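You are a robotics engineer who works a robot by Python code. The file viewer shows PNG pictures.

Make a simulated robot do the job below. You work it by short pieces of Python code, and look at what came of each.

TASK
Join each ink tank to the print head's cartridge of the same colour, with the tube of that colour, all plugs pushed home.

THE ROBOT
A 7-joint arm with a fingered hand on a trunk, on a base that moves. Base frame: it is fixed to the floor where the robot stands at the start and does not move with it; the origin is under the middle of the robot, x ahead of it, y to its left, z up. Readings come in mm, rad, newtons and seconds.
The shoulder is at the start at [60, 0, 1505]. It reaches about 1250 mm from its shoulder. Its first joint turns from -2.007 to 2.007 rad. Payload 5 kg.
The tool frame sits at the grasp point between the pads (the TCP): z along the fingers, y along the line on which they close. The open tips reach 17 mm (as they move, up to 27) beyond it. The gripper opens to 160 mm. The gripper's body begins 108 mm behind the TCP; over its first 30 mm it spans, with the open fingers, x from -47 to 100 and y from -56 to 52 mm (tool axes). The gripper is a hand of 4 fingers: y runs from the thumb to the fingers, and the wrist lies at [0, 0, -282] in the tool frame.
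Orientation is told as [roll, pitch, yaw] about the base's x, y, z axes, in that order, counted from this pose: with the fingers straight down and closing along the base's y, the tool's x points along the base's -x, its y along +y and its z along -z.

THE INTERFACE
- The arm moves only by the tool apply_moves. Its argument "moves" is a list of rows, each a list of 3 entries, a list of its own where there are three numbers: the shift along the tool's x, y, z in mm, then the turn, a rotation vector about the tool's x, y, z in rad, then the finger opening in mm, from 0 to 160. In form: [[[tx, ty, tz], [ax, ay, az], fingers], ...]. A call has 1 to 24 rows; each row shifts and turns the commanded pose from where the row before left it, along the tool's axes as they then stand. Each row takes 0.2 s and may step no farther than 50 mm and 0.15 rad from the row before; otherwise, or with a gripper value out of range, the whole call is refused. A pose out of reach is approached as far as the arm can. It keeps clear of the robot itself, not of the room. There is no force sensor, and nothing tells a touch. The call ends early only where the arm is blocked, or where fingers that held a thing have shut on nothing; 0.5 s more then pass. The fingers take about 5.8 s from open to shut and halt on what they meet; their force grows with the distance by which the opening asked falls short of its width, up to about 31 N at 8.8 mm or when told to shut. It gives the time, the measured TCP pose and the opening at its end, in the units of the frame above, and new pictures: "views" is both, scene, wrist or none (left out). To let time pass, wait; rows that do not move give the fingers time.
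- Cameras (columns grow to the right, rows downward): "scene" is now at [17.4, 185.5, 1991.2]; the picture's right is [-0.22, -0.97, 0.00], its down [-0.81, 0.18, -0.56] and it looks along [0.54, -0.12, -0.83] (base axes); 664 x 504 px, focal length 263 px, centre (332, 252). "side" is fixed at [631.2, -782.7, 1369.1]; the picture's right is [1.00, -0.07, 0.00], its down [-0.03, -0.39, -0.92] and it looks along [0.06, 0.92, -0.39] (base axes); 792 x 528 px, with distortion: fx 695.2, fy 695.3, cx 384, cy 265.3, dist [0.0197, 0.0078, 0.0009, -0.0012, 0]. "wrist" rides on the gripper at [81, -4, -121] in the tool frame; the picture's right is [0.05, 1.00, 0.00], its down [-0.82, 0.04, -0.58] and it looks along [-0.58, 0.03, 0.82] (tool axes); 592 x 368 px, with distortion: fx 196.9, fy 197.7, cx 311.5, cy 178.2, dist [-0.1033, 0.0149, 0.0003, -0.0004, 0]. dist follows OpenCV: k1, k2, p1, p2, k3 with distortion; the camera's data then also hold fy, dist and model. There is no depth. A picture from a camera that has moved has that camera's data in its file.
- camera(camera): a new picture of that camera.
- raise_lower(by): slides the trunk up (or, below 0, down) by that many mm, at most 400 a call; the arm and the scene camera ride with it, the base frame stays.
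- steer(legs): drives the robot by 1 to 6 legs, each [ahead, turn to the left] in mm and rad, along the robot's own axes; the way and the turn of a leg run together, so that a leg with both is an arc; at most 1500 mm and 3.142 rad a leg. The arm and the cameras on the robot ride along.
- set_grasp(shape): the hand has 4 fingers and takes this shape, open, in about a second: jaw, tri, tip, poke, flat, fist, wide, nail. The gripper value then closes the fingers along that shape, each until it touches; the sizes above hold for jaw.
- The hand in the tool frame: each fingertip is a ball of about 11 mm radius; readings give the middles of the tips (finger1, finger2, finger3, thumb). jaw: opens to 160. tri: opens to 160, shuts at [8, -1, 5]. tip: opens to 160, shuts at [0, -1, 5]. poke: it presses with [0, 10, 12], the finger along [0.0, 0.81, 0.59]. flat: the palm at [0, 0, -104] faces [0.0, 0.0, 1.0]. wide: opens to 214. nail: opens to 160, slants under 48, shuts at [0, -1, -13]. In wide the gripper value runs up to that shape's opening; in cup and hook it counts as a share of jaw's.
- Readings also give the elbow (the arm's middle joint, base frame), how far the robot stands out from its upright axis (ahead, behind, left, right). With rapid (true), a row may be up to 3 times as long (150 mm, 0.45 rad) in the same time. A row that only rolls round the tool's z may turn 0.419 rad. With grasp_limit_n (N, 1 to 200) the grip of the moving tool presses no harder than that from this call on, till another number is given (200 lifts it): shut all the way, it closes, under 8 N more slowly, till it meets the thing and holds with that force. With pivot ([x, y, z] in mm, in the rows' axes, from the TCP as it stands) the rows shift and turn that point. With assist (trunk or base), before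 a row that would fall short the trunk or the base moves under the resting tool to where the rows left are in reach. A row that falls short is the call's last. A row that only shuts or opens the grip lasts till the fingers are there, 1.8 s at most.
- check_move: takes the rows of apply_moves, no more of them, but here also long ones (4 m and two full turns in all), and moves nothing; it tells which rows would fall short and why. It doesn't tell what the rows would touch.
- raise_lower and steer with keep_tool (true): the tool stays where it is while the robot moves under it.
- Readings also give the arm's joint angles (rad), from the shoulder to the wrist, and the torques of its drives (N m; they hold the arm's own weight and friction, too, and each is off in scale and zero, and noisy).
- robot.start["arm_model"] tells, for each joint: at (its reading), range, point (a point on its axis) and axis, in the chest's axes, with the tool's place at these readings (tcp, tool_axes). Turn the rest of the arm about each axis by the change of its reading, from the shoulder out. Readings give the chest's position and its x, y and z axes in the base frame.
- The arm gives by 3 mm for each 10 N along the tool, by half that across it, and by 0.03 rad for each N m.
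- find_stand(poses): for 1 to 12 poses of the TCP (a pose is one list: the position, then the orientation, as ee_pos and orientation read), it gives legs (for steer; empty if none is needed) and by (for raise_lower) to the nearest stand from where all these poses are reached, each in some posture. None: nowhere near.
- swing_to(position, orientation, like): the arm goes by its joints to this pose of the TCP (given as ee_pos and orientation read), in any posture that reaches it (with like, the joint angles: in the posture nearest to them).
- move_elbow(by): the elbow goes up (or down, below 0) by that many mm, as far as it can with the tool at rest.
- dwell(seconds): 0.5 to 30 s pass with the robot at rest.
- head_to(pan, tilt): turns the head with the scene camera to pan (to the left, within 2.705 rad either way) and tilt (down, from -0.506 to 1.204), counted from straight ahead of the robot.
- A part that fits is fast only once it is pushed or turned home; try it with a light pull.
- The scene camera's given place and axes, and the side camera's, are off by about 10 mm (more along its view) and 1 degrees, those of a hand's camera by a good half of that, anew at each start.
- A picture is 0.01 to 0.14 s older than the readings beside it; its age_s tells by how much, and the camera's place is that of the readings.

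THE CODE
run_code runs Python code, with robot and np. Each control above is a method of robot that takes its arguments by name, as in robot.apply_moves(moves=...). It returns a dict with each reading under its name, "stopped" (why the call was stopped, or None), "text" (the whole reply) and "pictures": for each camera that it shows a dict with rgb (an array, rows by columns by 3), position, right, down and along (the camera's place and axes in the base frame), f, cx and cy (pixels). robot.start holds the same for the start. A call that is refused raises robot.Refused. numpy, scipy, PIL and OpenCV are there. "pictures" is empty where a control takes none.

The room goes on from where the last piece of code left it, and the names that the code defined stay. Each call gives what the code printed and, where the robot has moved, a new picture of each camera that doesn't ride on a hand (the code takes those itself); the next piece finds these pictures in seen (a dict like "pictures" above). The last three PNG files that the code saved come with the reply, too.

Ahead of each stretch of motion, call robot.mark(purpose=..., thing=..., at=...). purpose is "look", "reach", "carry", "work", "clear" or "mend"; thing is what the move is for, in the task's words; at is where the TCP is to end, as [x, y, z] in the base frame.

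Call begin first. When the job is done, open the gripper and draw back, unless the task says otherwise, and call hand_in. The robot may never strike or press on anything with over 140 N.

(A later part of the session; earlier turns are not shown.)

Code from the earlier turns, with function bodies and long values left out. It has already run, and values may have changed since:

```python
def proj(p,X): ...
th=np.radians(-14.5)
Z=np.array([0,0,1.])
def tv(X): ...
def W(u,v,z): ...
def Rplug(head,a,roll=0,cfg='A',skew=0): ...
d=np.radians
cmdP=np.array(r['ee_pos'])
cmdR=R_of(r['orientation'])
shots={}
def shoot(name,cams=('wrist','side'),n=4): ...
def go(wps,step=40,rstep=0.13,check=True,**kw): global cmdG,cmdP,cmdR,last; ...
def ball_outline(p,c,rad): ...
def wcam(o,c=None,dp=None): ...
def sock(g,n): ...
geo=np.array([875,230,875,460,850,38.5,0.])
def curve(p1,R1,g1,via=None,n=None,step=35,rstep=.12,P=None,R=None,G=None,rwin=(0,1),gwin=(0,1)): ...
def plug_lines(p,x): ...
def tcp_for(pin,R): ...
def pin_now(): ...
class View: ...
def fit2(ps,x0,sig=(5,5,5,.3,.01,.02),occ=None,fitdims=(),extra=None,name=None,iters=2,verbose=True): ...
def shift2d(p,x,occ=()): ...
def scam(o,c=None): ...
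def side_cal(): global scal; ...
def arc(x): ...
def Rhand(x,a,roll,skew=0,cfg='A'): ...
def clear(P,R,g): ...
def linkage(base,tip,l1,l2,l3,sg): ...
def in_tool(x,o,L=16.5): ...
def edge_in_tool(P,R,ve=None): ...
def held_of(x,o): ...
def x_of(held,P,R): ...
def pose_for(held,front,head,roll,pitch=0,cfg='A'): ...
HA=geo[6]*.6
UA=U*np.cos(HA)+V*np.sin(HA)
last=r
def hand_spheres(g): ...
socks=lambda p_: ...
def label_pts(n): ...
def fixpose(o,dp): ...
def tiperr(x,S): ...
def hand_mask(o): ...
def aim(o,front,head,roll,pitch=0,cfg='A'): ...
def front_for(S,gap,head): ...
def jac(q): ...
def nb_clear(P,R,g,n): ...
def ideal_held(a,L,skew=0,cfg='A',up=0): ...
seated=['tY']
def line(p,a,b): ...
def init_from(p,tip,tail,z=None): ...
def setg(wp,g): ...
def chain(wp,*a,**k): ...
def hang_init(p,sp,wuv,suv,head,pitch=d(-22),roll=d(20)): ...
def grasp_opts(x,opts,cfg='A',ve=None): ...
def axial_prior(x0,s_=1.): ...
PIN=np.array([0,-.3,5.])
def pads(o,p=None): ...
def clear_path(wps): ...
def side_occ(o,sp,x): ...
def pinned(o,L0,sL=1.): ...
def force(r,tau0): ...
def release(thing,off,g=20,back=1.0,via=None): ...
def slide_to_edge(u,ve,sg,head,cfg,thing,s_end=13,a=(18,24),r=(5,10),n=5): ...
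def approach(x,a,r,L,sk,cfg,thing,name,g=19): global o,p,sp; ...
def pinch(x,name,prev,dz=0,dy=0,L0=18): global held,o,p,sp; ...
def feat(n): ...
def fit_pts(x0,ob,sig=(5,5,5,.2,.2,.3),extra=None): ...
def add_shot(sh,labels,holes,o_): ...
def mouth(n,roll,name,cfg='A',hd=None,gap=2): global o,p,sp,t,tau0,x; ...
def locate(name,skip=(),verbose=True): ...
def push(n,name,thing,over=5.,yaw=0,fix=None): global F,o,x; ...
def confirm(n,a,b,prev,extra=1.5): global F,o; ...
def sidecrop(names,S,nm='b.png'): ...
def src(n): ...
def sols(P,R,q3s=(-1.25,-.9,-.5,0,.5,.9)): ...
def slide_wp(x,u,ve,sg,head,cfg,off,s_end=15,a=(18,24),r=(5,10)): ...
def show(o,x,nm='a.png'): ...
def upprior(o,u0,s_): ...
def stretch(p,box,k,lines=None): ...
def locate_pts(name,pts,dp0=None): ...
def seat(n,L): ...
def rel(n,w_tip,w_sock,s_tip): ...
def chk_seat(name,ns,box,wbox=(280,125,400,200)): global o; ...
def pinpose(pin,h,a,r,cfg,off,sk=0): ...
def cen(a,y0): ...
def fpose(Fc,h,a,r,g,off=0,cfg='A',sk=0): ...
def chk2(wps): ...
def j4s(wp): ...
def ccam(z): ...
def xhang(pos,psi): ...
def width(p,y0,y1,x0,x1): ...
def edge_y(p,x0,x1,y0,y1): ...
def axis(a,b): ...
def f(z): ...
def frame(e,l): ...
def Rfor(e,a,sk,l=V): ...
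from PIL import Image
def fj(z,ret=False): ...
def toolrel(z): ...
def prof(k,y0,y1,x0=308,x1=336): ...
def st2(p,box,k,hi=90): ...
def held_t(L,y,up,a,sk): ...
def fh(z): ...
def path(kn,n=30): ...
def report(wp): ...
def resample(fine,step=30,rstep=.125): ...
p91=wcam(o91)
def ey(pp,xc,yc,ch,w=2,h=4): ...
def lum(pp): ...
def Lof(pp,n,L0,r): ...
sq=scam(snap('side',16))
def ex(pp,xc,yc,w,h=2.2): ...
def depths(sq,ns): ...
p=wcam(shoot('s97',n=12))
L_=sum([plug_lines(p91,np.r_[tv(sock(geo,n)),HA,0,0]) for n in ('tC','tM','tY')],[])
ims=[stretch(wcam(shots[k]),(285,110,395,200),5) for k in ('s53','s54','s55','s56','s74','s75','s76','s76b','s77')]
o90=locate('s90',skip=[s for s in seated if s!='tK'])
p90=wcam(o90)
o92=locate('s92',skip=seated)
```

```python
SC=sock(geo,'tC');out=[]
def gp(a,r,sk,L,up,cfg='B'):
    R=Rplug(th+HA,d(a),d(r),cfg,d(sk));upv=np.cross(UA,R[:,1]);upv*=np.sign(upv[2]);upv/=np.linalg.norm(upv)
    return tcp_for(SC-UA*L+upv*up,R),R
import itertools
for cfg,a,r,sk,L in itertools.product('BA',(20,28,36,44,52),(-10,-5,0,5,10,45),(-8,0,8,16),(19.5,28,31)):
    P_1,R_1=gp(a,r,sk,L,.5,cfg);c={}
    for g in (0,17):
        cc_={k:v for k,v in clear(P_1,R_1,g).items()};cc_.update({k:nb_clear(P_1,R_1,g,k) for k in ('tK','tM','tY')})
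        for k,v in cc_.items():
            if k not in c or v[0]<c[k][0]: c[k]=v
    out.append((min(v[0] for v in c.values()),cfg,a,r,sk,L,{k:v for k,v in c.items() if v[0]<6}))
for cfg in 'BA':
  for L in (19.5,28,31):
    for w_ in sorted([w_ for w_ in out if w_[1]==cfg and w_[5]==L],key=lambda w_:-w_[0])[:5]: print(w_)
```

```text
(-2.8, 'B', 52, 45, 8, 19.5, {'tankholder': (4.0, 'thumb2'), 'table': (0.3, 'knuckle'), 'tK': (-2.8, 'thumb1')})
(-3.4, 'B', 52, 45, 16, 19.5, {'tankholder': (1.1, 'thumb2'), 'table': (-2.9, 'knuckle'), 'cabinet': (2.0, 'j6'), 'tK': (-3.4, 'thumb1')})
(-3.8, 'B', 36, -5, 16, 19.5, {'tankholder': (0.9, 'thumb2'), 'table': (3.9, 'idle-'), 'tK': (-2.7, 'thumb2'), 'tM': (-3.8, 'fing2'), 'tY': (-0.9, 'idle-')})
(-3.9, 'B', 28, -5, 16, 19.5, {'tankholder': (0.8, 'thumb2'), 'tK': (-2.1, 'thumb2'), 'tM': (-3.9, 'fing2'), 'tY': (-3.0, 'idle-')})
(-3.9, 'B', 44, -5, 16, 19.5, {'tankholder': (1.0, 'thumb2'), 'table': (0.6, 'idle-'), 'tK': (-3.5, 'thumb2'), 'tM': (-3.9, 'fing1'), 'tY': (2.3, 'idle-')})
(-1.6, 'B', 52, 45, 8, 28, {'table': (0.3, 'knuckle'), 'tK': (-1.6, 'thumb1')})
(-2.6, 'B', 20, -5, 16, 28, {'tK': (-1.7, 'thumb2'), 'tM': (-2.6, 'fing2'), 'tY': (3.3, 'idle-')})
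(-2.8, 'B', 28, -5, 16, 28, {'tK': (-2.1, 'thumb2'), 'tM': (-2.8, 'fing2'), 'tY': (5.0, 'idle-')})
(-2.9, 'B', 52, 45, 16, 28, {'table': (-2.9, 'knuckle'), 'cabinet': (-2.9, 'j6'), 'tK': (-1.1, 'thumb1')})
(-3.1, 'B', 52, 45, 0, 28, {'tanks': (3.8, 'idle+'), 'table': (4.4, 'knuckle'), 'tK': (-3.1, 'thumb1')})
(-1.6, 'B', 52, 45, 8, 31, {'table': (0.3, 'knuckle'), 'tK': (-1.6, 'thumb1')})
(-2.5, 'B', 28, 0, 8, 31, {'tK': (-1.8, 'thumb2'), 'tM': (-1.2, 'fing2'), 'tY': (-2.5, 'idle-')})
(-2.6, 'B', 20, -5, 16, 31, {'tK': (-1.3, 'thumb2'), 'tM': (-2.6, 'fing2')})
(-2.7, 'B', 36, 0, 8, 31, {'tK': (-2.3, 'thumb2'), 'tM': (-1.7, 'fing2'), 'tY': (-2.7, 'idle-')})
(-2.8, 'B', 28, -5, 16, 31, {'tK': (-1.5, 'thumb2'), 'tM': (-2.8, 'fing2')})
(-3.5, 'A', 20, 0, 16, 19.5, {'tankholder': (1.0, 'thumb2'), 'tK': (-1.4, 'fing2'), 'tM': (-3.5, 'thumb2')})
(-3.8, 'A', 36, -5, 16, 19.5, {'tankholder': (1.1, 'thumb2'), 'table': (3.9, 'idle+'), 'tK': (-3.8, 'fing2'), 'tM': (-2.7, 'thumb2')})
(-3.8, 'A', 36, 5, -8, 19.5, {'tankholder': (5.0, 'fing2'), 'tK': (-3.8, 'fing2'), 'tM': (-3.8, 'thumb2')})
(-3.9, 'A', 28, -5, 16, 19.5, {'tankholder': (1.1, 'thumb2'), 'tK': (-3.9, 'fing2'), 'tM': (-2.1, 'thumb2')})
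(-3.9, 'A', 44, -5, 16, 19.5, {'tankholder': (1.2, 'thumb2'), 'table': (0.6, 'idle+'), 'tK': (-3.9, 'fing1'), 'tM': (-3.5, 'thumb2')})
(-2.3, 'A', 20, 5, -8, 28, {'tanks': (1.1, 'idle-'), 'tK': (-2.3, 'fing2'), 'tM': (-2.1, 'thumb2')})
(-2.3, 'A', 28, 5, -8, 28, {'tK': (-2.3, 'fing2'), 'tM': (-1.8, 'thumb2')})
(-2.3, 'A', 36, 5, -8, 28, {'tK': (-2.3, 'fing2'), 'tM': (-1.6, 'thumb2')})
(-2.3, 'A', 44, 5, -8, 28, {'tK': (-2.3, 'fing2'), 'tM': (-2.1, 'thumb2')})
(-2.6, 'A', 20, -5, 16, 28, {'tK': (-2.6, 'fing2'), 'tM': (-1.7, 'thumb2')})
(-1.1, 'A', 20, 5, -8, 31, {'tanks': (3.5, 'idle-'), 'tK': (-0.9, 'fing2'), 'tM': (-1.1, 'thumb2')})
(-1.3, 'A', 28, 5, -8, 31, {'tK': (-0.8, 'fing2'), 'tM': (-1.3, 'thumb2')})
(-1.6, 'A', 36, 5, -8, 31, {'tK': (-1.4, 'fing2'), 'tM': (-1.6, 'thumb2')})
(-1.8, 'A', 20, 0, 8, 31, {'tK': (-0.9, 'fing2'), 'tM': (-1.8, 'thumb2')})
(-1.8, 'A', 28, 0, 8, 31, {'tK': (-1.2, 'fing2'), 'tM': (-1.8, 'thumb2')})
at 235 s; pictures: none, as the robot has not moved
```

```python
out=[]
for a,r,sk,L,up in itertools.product((28,34,40,46),(-3,0,3,6,9),(0,4,8,12),(33,),(1.5,)):
    P_1,R_1=gp(a,r,sk,L,up);c={}
    for g in (0,12):
        cc_={k:v for k,v in clear(P_1,R_1,g).items()};cc_.update({k:nb_clear(P_1,R_1,g,k) for k in ('tK','tM','tY')})
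        for k,v in cc_.items():
            if k not in c or v[0]<c[k][0]: c[k]=v
    out.append((min(v[0] for v in c.values()),a,r,sk,L,{k:v for k,v in c.items() if v[0]<9},nb_clear(P_1,R_1,12,'tC')))
for w_ in sorted(out,key=lambda w_:-w_[0])[:14]: print(w_)
P_1,R_1=gp(40,3,8,33,1.5);sols(P_1,R_1,(-.6,-.3,-.15,0,.3))
# actual tube courses near the tanks, from side + wrist pictures
Image.fromarray(stretch(p,(255,85,375,205),9)).save('a.png')
```

```text
(0.6, 28, 0, 12, 33, {'tK': (0.6, 'thumb2'), 'tM': (1.6, 'fing2'), 'tY': (2.1, 'idle-')}, (1.0, 'thumb2'))
(0.2, 34, 0, 12, 33, {'tK': (0.2, 'thumb2'), 'tM': (1.2, 'fing2'), 'tY': (2.4, 'idle-')}, (1.1, 'thumb2'))
(0.0, 28, -3, 12, 33, {'tK': (1.8, 'thumb2'), 'tM': (0.0, 'fing2'), 'tY': (3.3, 'idle-')}, (1.0, 'thumb2'))
(-0.2, 40, 0, 12, 33, {'tK': (-0.2, 'thumb2'), 'tM': (0.8, 'fing2'), 'tY': (3.2, 'idle-')}, (1.1, 'thumb2'))
(-0.4, 34, -3, 12, 33, {'table': (8.5, 'idle-'), 'tK': (1.4, 'thumb2'), 'tM': (-0.4, 'fing2'), 'tY': (4.5, 'idle-')}, (1.1, 'thumb2'))
(-0.5, 46, 0, 8, 33, {'table': (8.3, 'idle-'), 'tK': (0.2, 'thumb2'), 'tM': (-0.5, 'fing2'), 'tY': (-0.5, 'idle-')}, (1.9, 'thumb2'))
(-0.6, 34, 0, 8, 33, {'tK': (0.6, 'thumb2'), 'tM': (0.7, 'fing2'), 'tY': (-0.6, 'idle-')}, (1.8, 'thumb2'))
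(-0.6, 46, 0, 12, 33, {'table': (8.3, 'idle-'), 'tK': (-0.6, 'thumb2'), 'tM': (0.1, 'fing1'), 'tY': (4.4, 'idle-')}, (1.1, 'thumb2'))
(-0.7, 28, 3, 12, 33, {'tK': (-0.7, 'thumb2'), 'tM': (3.0, 'fing2'), 'tY': (1.7, 'idle-')}, (1.0, 'thumb2'))
(-0.8, 28, -3, 8, 33, {'tK': (1.9, 'thumb2'), 'tM': (-0.5, 'fing2'), 'tY': (-0.8, 'idle-')}, (1.8, 'thumb2'))
(-0.8, 28, 6, 4, 33, {'tankholder': (3.5, 'idle+'), 'tanks': (7.9, 'idle+'), 'tK': (-0.8, 'thumb2'), 'tM': (3.7, 'fing2'), 'tY': (-0.7, 'idle-')}, (2.4, 'thumb2'))
(-0.8, 34, 6, 0, 33, {'tankholder': (0.4, 'idle+'), 'tanks': (2.6, 'idle+'), 'tK': (-0.6, 'thumb2'), 'tM': (2.9, 'fing2'), 'tY': (-0.8, 'idle-')}, (2.5, 'thumb2'))
(-0.8, 40, -3, 12, 33, {'table': (6.0, 'idle-'), 'tK': (1.0, 'thumb2'), 'tM': (-0.8, 'fing2'), 'tY': (5.1, 'idle-')}, (1.1, 'thumb2'))
(-0.8, 40, 0, 8, 33, {'tK': (0.4, 'thumb2'), 'tM': (0.2, 'fing2'), 'tY': (-0.8, 'idle-')}, (1.9, 'thumb2'))
   -0.6 2e-29 [-0.96  0.88 -0.6   1.77] [-0.63  0.28 -3.12] -- [ 2.51 -0.28  0.02] ok
   -0.3 6e-26 [-0.74  0.81 -0.3   1.77] [-1.11  0.42 -2.76] ok [ 2.03 -0.42  0.38] ok
   -0.15 6e-22 [-0.63  0.79 -0.15  1.77] [-1.24  0.5  -2.69] ok [ 1.9  -0.5   0.45] ok
   0 5e-28 [-0.52  0.78  0.    1.77] [-1.34  0.59 -2.64] ok [ 1.8  -0.59  0.5 ] ok
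   0.3 6e-23 [-0.3   0.81  0.3   1.77] [-1.51  0.76 -2.6 ] ok [ 1.64 -0.76  0.54] ok
at 235 s; pictures: a.png
```

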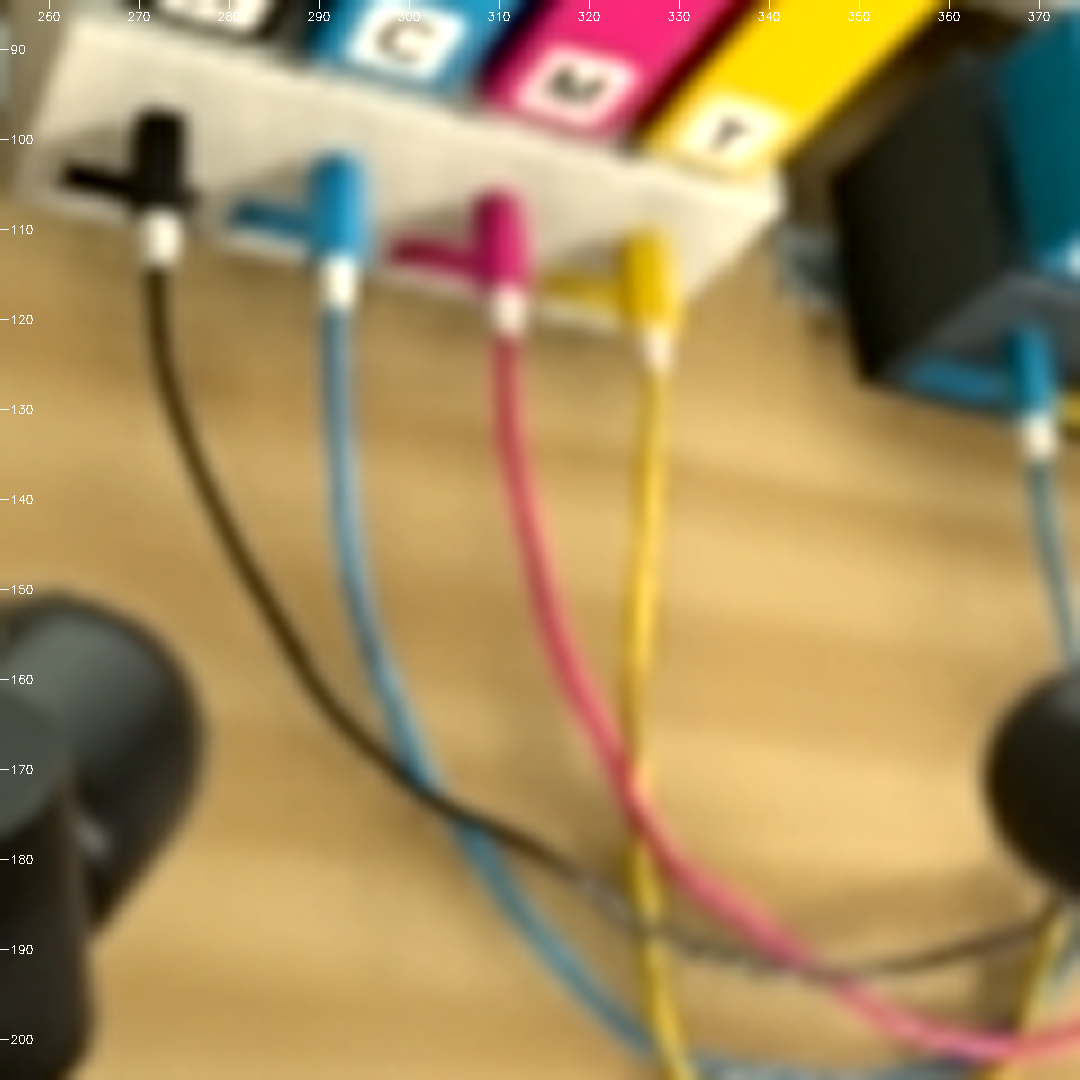

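```python
Pg,Rg=gp(34,2.5,7,33.5,1.2)
for g in (0,13): print(g,{k:v for k,v in clear(Pg,Rg,g).items() if v[0]<20},{k:nb_clear(Pg,Rg,g,k) for k in ('tK','tC','tM','tY')})
Pa=Pg+W(-9,1,19)
wp=curve(Pa,Rg,13,via=[Pa+W(-30,2,50)],step=30,rwin=(0,.85),gwin=(0,.7));b=clear_path(wp);print(len(wp),j4s(wp)[-1])
assert min(v[0] for v in b.values())>4
robot.mark(purpose='reach',thing="cyan tube's plug at the cyan ink tank (0.5 mm short of home)",at=[float(v) for v in Pg])
go(wp)
shoot('s98',n=8);o=locate('s98',skip=seated);p=wcam(o);sp=scam(o)
L_=sum([plug_lines(p,np.r_[tv(sock(geo,n)),HA,0,0]) for n in ('tK','tC','tM','tY')],[])
Image.fromarray(np.vstack([stretch(p,(250,105,420,195),7),stretch(p,(250,105,420,195),7,L_)])).save('a.png')
Image.fromarray(stretch(sp,(470,255,560,345),10)).save('b.png')
```

```text
0 {'tankholder': (10.0, 'idle+'), 'tanks': (15.3, 'idle+'), 'table': (16.8, 'idle-')} {'tK': (1.5, 'thumb2'), 'tC': (0.3, 'thumb2'), 'tM': (2.9, 'fing2'), 'tY': (-1.6, 'idle-')}
13 {'tankholder': (18.4, 'thumb2')} {'tK': (-0.6, 'thumb2'), 'tC': (2.6, 'thumb2'), 'tM': (1.4, 'fing2'), 'tY': (23.2, 'idle-')}
{'tankholder': (27.4, 'thumb2', '33/33'), 'tM': (16.6, 'fing2', '33/33'), 'tC': (13.1, 'fing2', '33/33'), 'tK': (12.2, 'thumb2', '33/33')}
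10 [-0.614  0.738 -0.155  1.754  2.196 -0.472  0.134]
t 237.2 stop None uvz [828.3 482.4 879.7] err [1.1 0.8 0.2] roterr(deg uvz) [-0.48 -0.24  0.24] g 12.5 
  q [-0.572, 0.737, -0.091, 1.749, 2.135, -0.51, 0.169] tips [-0.2, 17.4, 6.6] [-0.1, -19.1, 4.2] tau [-1.63, -39.58, -4.78, -12.27, -0.74, -0.17, 0.03]
no marks
at 237 s; pictures: scene, side, a.png, b.png
```

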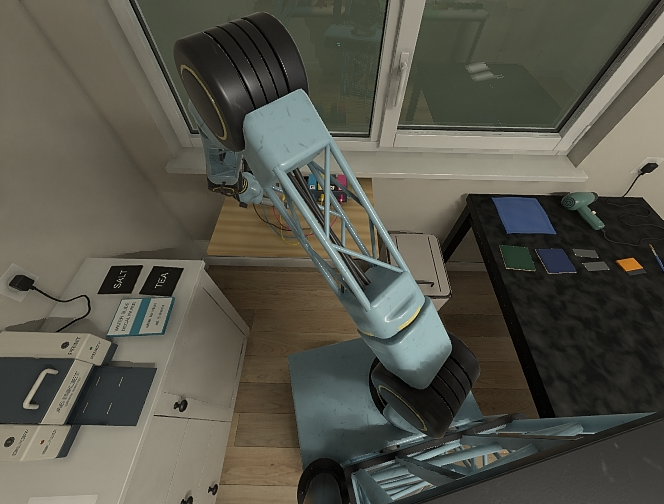

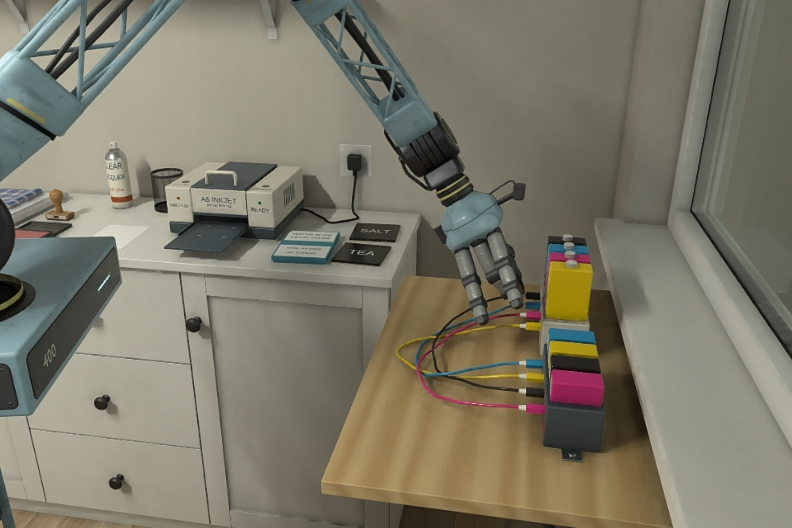

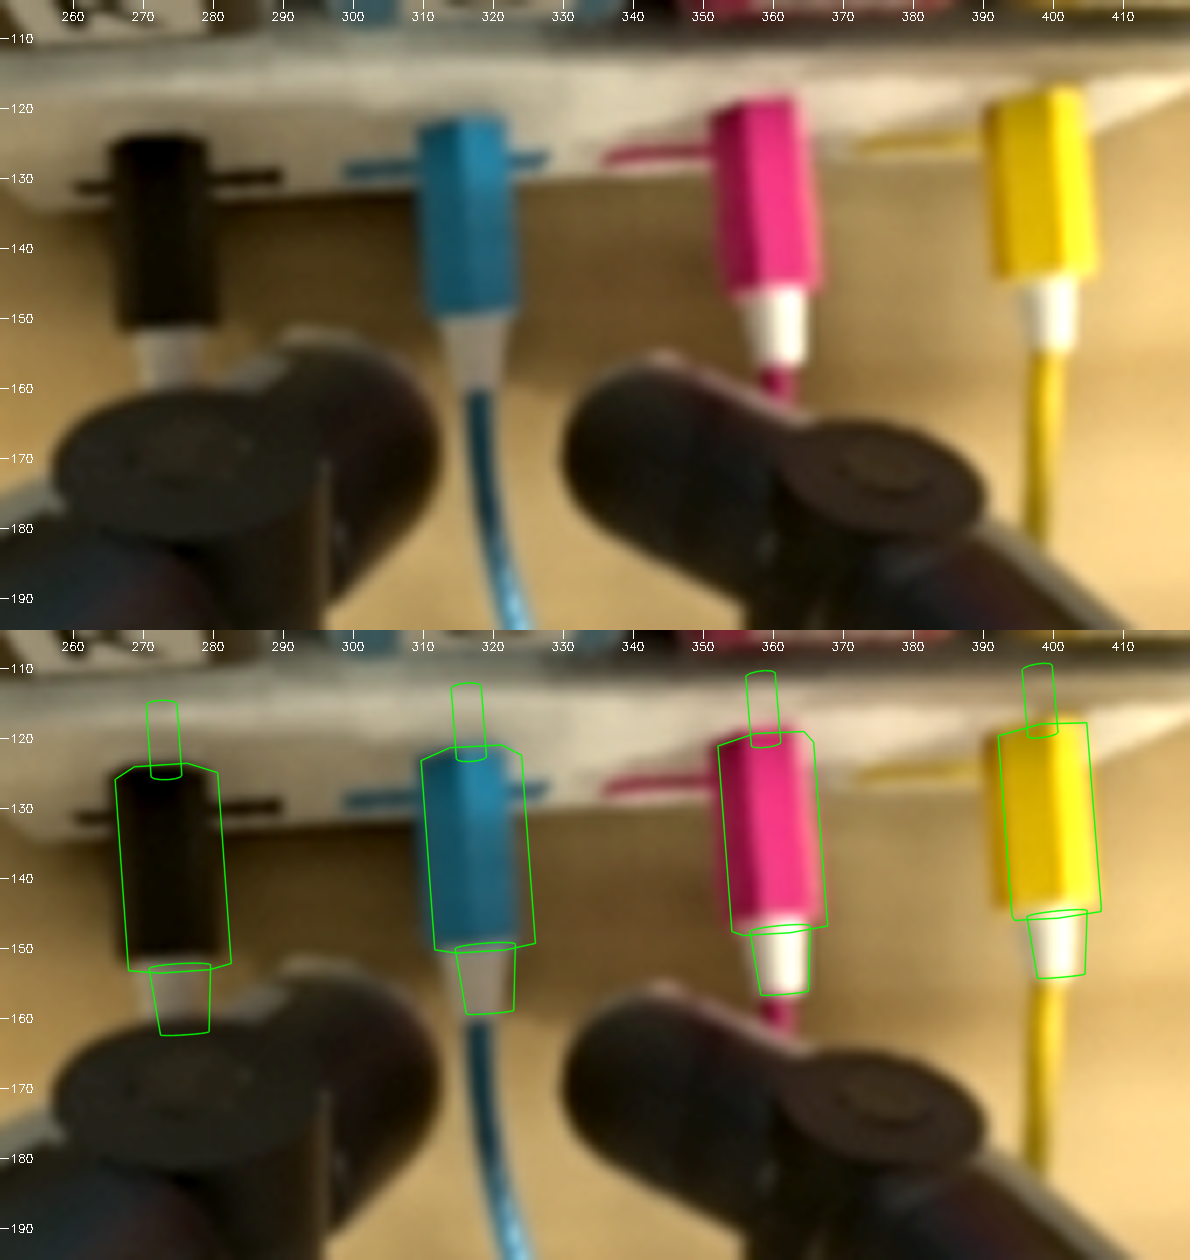

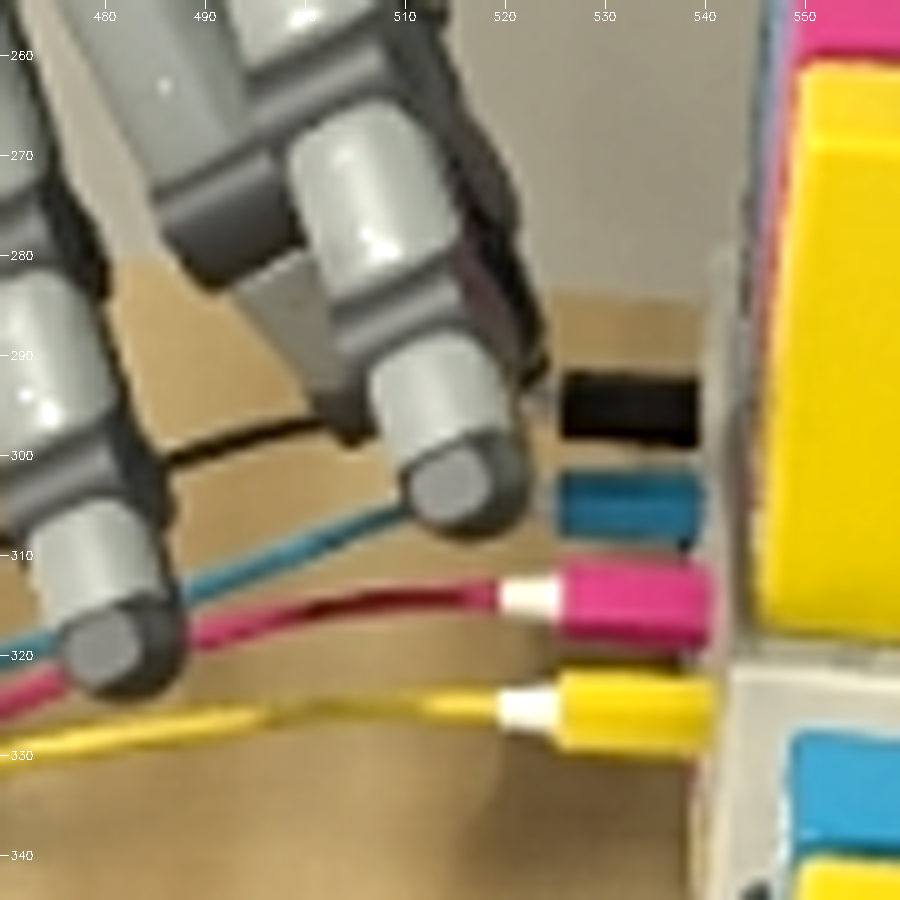

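```python
def rears(pp,ns=('tK','tC','tM','tY')): return {n:Lof(pp,n,23.7,3.8) for n in ns}
print(rears(p),{n:Lof(p,n,33,2) for n in ('tC','tM','tY')})
o=locate_pts('s98',[(seat('tK',23.7),(273.7,151.8),.3),(seat('tM',23.7),(360.2,146.3),.3),(seat('tY',23.7),(399.3,144.2),.4),(seat('tC',24.5),(317.2,149.8),.3),(seat('tC',33.8),(317.8,160.4),.3)])
p=wcam(o);print(rears(p),{n:Lof(p,n,33,2) for n in ('tC','tM','tY')})
dP=o['P']+o['R']@PIN-pin_now();print('actual-cmd pin',tv(dP))
pin_t=Pg+Rg@PIN-UA*.8;P_t=tcp_for(pin_t-dP,cmdR);print(tv(P_t-cmdP),tv(pin_t-SC))
print(proj(sp,o['P']+o['R']@np.array(last['fingertips'][0])),proj(sp,o['P']+o['R']@np.array(last['fingertips'][2])),last['fingertips'])
```

```text
{'tK': np.float64(23.41), 'tC': np.float64(23.88), 'tM': np.float64(22.73), 'tY': np.float64(22.97)} {'tC': np.float64(32.78), 'tM': np.float64(31.84), 'tY': np.float64(32.29)}
dp [-0.77 -1.29 -0.54] [0.01 0.02 0.01] res [[-0.1, -0.0], [-0.5, 0.0], [0.1, 0.0], [0.2, -0.0], [0.4, 0.0]]
{'tK': np.float64(24.26), 'tC': np.float64(24.82), 'tM': np.float64(23.43), 'tY': np.float64(23.73)} {'tC': np.float64(33.52), 'tM': np.float64(32.59), 'tY': np.float64(33.08)}
actual-cmd pin [ 0.339 -0.496 -0.304]
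[  7.861  -0.499 -18.696] [-34.299   0.234   1.199]
[515.492 303.721] [482.535 320.315] [[28.8, 121.7, -12.8], [-0.2, 17.4, 6.6], [-29.7, 122.5, -11.6], [-0.1, -19.1, 4.2]]
at 237 s; pictures: none, as the robot has not moved
```

```python
wp=curve(P_t,cmdR,13,via=[P_t+W(-3.5,0,4)],n=3)
go(wp);tau0=np.array(last['joint torques'])
shoot('s99');o=shots['s99'];p=wcam(o);sp=scam(o)
Image.fromarray(stretch(p,(250,115,420,205),7)).save('a.png')
Image.fromarray(stretch(sp,(470,260,560,350),10)).save('b.png')
xc=width(p,150,160,306,335);print(rears(p),xc)
g_=p['rgb'][137:152,305:336].astype(float);ch=np.clip(g_[...,2]-g_[...,0],0,None).mean(0);xc=305+(ch*np.arange(len(ch))).sum()/ch.sum();print('cyan body x',xc)
if abs(xc-318.8)<2.5:
    go([(cmdP,None,0)]);force(last,tau0);shoot('s100');o=shots['s100'];p=wcam(o);print(rears(p))
    Image.fromarray(stretch(p,(250,115,420,205),7)).save('c.png')
```

```text
t 238.3 stop None uvz [835.2 481.8 861.8] err [0.1 0.7 1. ] roterr(deg uvz) [-0.48 -0.24  0.24] g 12.6 
  q [-0.583, 0.775, -0.119, 1.73, 2.133, -0.482, 0.18] tips [-0.2, 17.4, 6.6] [-0.1, -19.1, 4.2] tau [-1.7, -41.26, -5.31, -11.83, -0.66, -0.11, 0.04]
{'tK': np.float64(24.54), 'tC': np.float64(25.79), 'tM': np.float64(24.02), 'tY': np.float64(24.22)} (np.float64(-17.33373667487816), np.float64(323.3400834843928))
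cyan body x 319.9905322415558
t 239.6 stop None uvz [835.  481.3 862.1] err [-0.1  0.3  1.3] roterr(deg uvz) [-0.43 -0.24  0.21] g 0.0 
  q [-0.583, 0.773, -0.119, 1.731, 2.131, -0.48, 0.18] tips [0.6, 10.5, 6.6] [0.6, -12.6, 4.2] tau [-1.47, -40.9, -5.36, -11.77, -0.52, -0.33, 0.04]
force on world uvz [-0.6 -0.7  0.1]
{'tK': np.float64(25.43), 'tC': np.float64(24.67), 'tM': np.float64(23.97), 'tY': np.float64(24.2)}
at 240 s; pictures: scene, side, a.png, b.png, c.png
```

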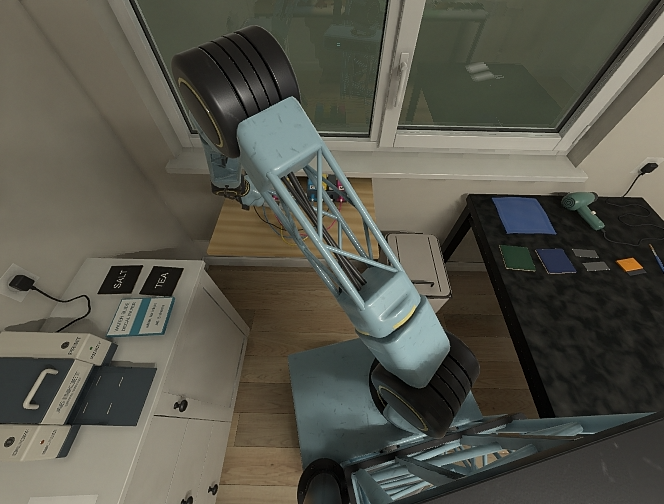

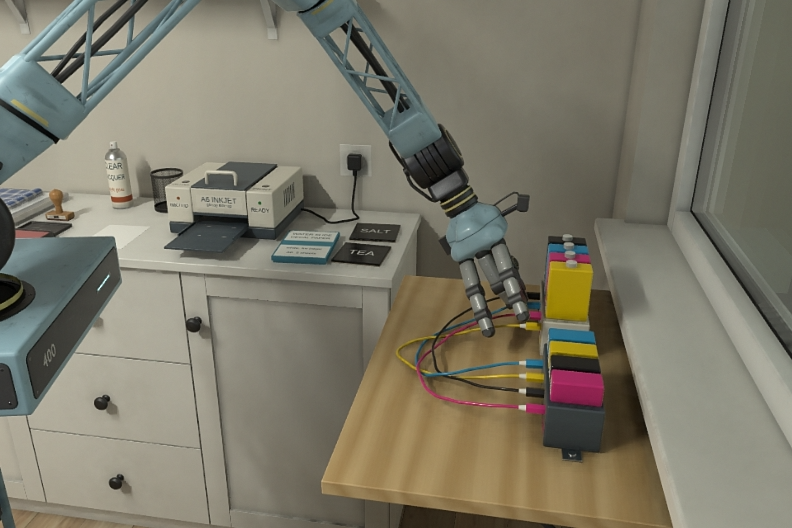

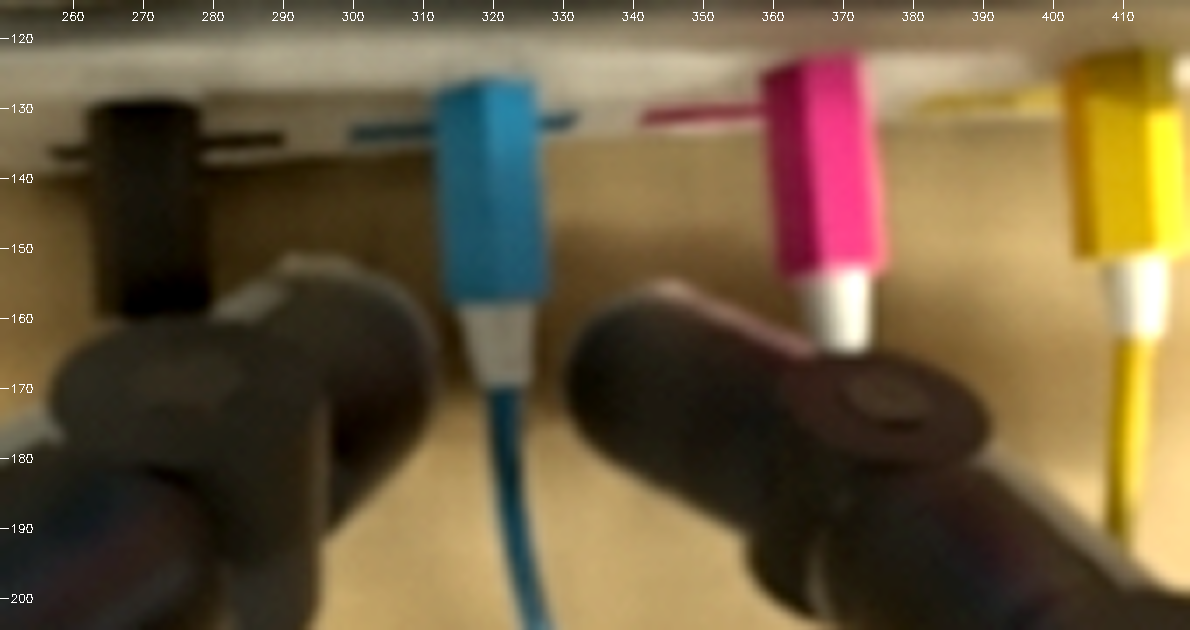

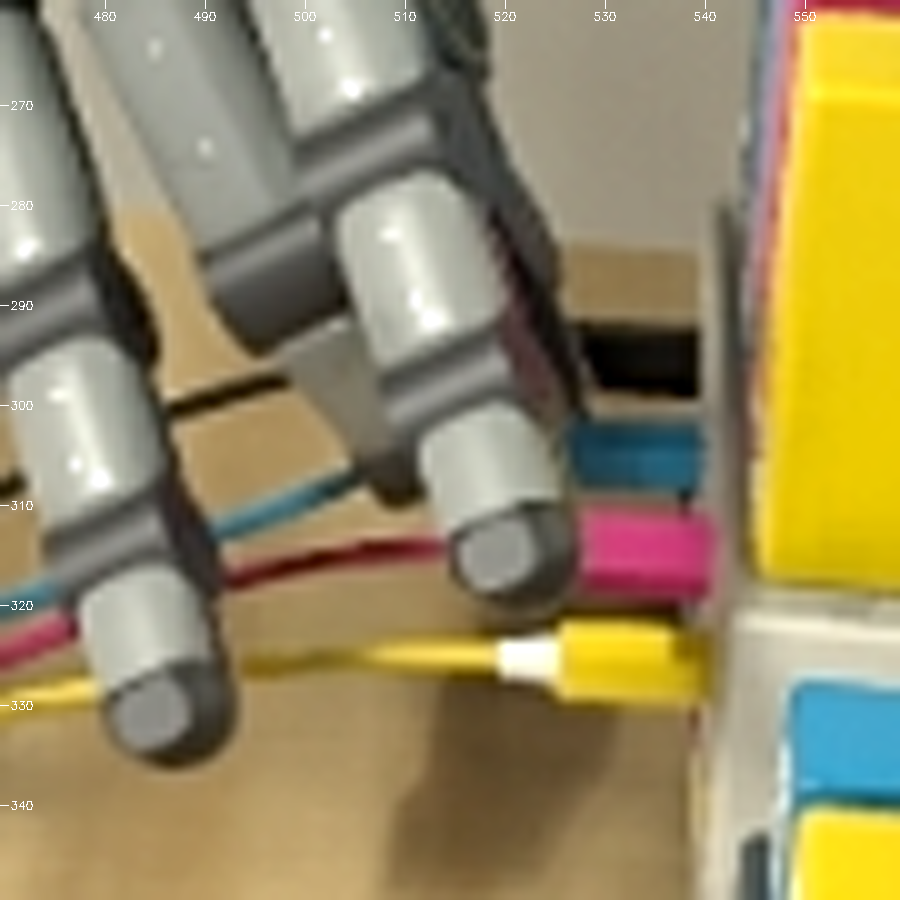

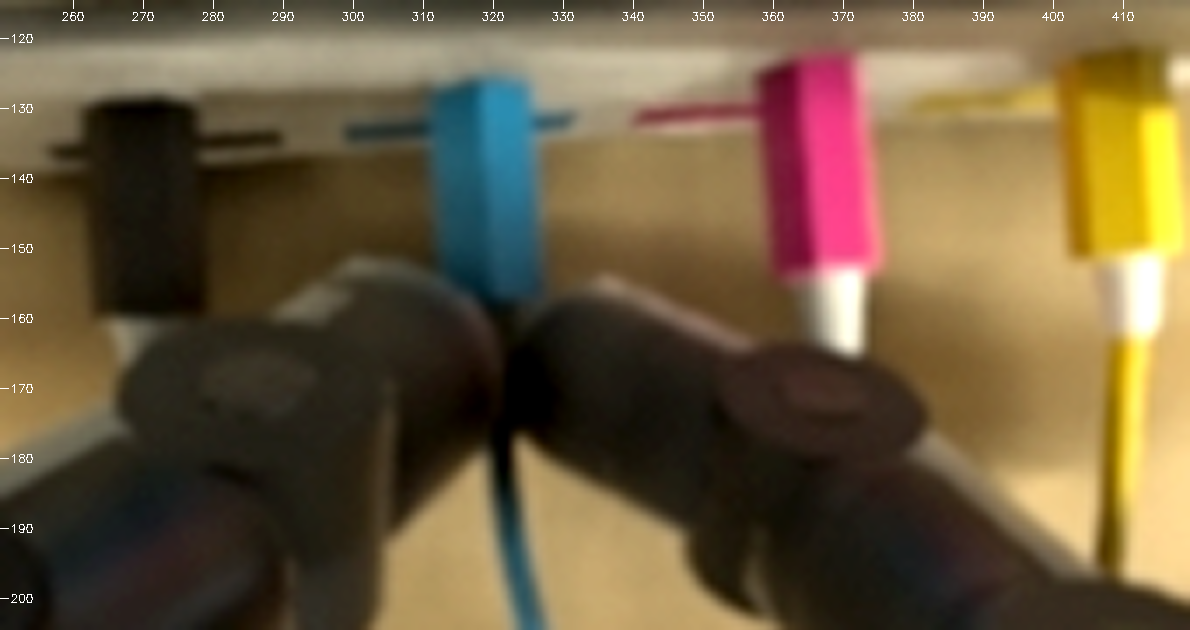

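```python
print(last['fingertips'],last['text'][:600])
o=locate_pts('s100',[(seat('tK',23.7),(271.0,159.8),.3),(seat('tK',2),(269.4,132.3),.5),(seat('tM',23.7),(368.0,153.4),.3),(seat('tY',23.7),(410.6,151.0),.4),(seat('tY',33),(411.2,162.7),.4)])
p=wcam(o);sp=scam(o);T=np.array(last['fingertips'])@o['R'].T+o['P']
print([tv(t_-SC).round(1) for t_ in T])
cir=lambda cam,c,r:ball_outline(cam,c,r)
Image.fromarray(stretch(sp,(470,275,550,345),12,[cir(sp,t_,10.5) for t_ in T])).save('b.png')
Image.fromarray(np.hstack([st2(p,(295,120,350,200),10,70),st2(wcam(shots['s11']),(295,120,350,200),10,120)])).save('a.png')
for k in ('s6','s11','s12','s70'): print(k,shots[k]['g'],shots[k]['tips'][1],shots[k]['tips'][3],shots[k]['tips'][0])
```

```text
[[30.7, 118.7, -8.6], [0.6, 10.5, 6.6], [-29.6, 116.1, -7.6], [0.6, -12.6, 4.2]] time_s: 239.6
ee_pos: [928.9, 256.9, 862.1]
orientation: [0.061, 0.603, 2.799]
gripper_width: 0.0
shape: tip
fingertips: [[30.7, 118.7, -8.6], [0.6, 10.5, 6.6], [-29.6, 116.1, -7.6], [0.6, -12.6, 4.2]]
joint angles: [-0.583, 0.773, -0.119, 1.731, 2.131, -0.48, 0.18]
joint torques: [-1.47, -40.9, -5.36, -11.77, -0.52, -0.33, 0.04]
elbow: [500.6, 203.3, 1441.0]
joints allow a turn about the tool's z of: [3.316, -3.316]
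trunk travel left (down, up): [-464.0, 526.0]
robot x, y, heading: [121.2, -0.8, 0.0]
stands out: [837.0, 310.0, 382.0, 350.0]
chest position: [119.3, -0.0, 1110.3]
chest axes: [[
dp [ 0.73 -0.35 -1.  ] [-0.05  0.01  0.05] res [[0.4, 0.1], [-0.0, -0.5], [-0.7, 0.2], [0.3, 0.1], [0.4, -0.4]]
[array([ -31. , -118. ,   36.5]), array([-33.9, -10.3,   1.4]), array([ -79.6, -111.2,    1.4]), array([-32.4,  12.8,   2.2])]
s6 2.8 [-0.1  5.8  3.4] [ -0.3 -13.    2.1] [ 30.1 117.3  -8.6]
s11 0.0 [0.6 7.2 5. ] [-0.1 -9.1  3. ] [ 30.1 117.8  -8.6]
s12 0.0 [0.3 8.9 6.5] [ 0.  -9.   4.2] [ 30.7 113.1  -6.2]
s70 0.0 [0.2 7.3 6.3] [-0.4 -9.9  3.7] [ 29.8 116.1  -7.3]
at 240 s; pictures: b.png, a.png
```

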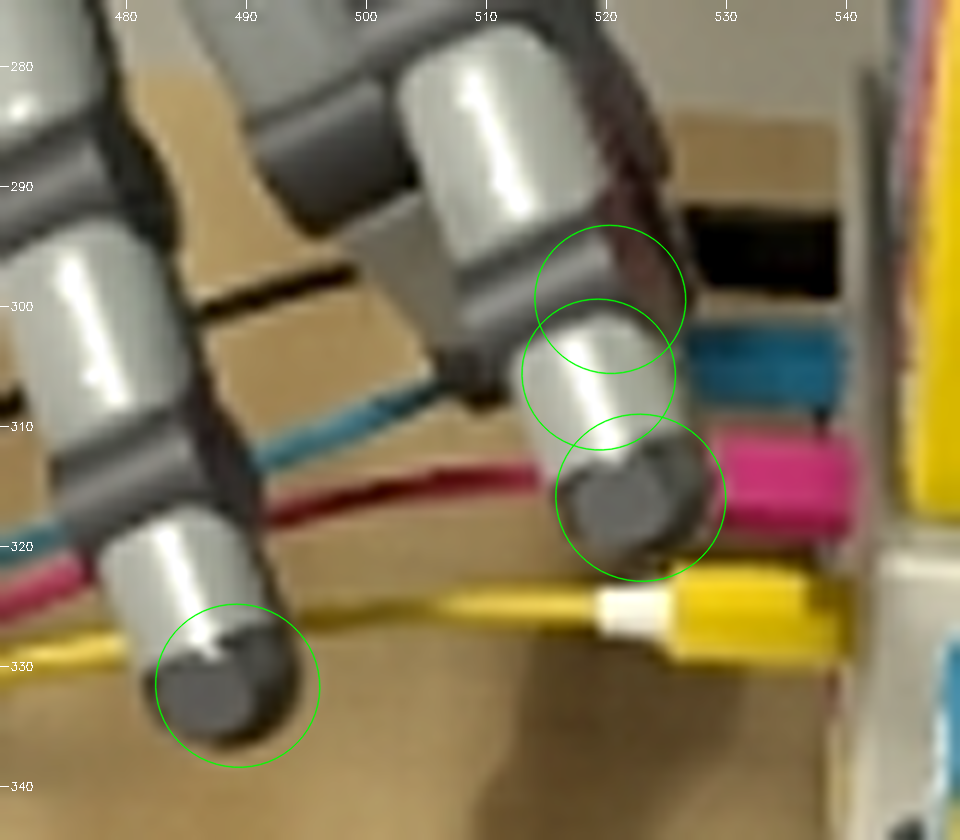

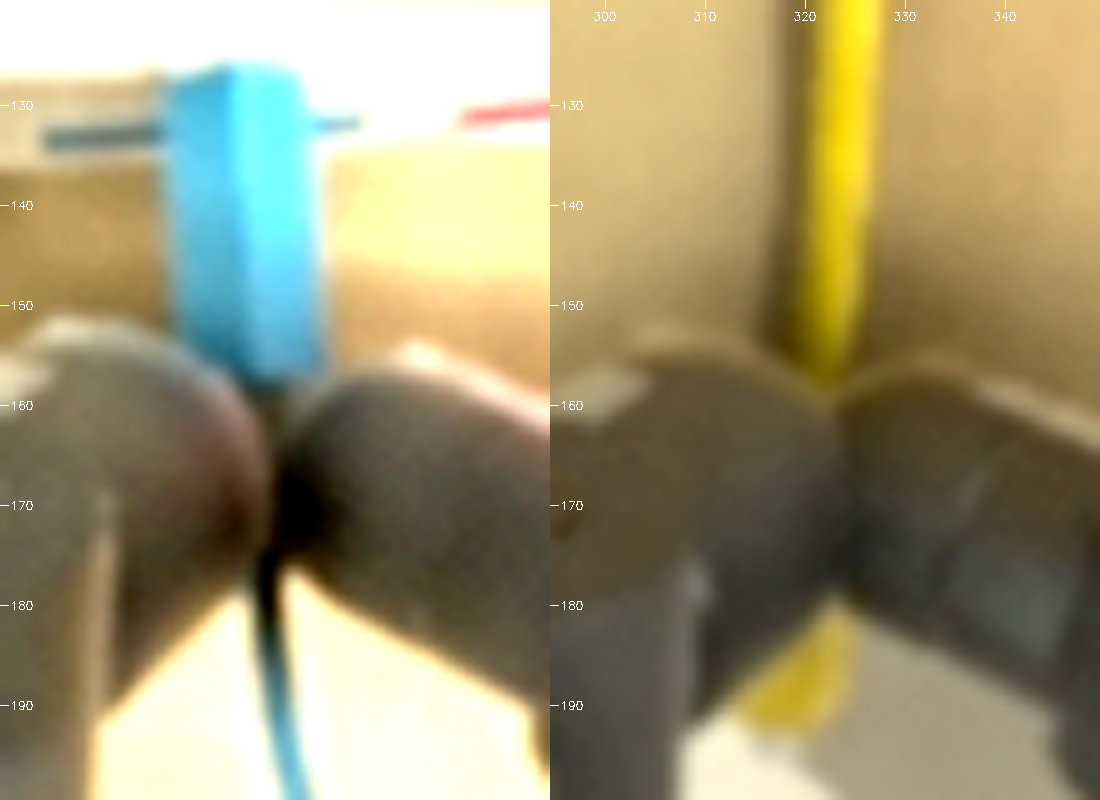

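```python
def meas(k):
    pp=wcam(shots[k]);r={}
    for n in ('tK','tC','tM','tY'): r[n]=float(Lof(pp,n,0.6,5.9))
    r2={n:float(Lof(pp,n,24,3.8)) for n in ('tM','tY')}
    print(k,r,r2,'C-(K+M)/2 front %.2f'%(r['tC']-(r['tK']+r['tM'])/2))
for k in ('s98','s99','s100'): meas(k)
Pp=cmdP+UA*8.5-Z*.6
robot.mark(purpose='work',thing="press the cyan tube's plug home in the cyan ink tank",at=[float(v) for v in cmdP+UA*1.5])
go([(Pp,None,0,2.2)]);force(last,tau0);shoot('s101',n=8);meas('s101');print(last['fingertips'])
Image.fromarray(np.vstack([stretch(wcam(shots[k]),(250,115,420,195),7) for k in ('s100','s101')])).save('a.png')
Image.fromarray(stretch(scam(shots['s101']),(470,260,560,350),10)).save('b.png')
```

```text
s98 {'tK': -0.39, 'tC': -1.4, 'tM': -0.57, 'tY': -2.38} {'tM': 22.74, 'tY': 22.96} C-(K+M)/2 front -0.92
s99 {'tK': 0.87, 'tC': 0.97, 'tM': 0.56, 'tY': 0.71} {'tM': 24.01, 'tY': 24.22} C-(K+M)/2 front 0.25
s100 {'tK': 0.75, 'tC': 1.02, 'tM': 0.8, 'tY': 0.77} {'tM': 23.97, 'tY': 24.2} C-(K+M)/2 front 0.24
t 240.8 stop None uvz [838.3 482.2 861.2] err [-5.3  1.2  1. ] roterr(deg uvz) [-0.44  0.16  0.29] g 0.0 
  q [-0.569, 0.78, -0.105, 1.719, 2.14, -0.487, 0.162] tips [0.6, 10.5, 6.6] [-0.2, -12.2, 4.1] tau [5.95, -42.26, -10.95, -17.65, -2.13, -0.28, -0.03]
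force on world uvz [14.8 -0.3 -1.6]
s101 {'tK': -0.08, 'tC': 0.38, 'tM': 0.01, 'tY': 0.04} {'tM': 23.4, 'tY': 23.37} C-(K+M)/2 front 0.42
[[30.2, 116.4, -8.3], [0.6, 10.5, 6.6], [-30.3, 116.9, -8.9], [-0.2, -12.2, 4.1]]
at 241 s; pictures: scene, side, a.png, b.png
```

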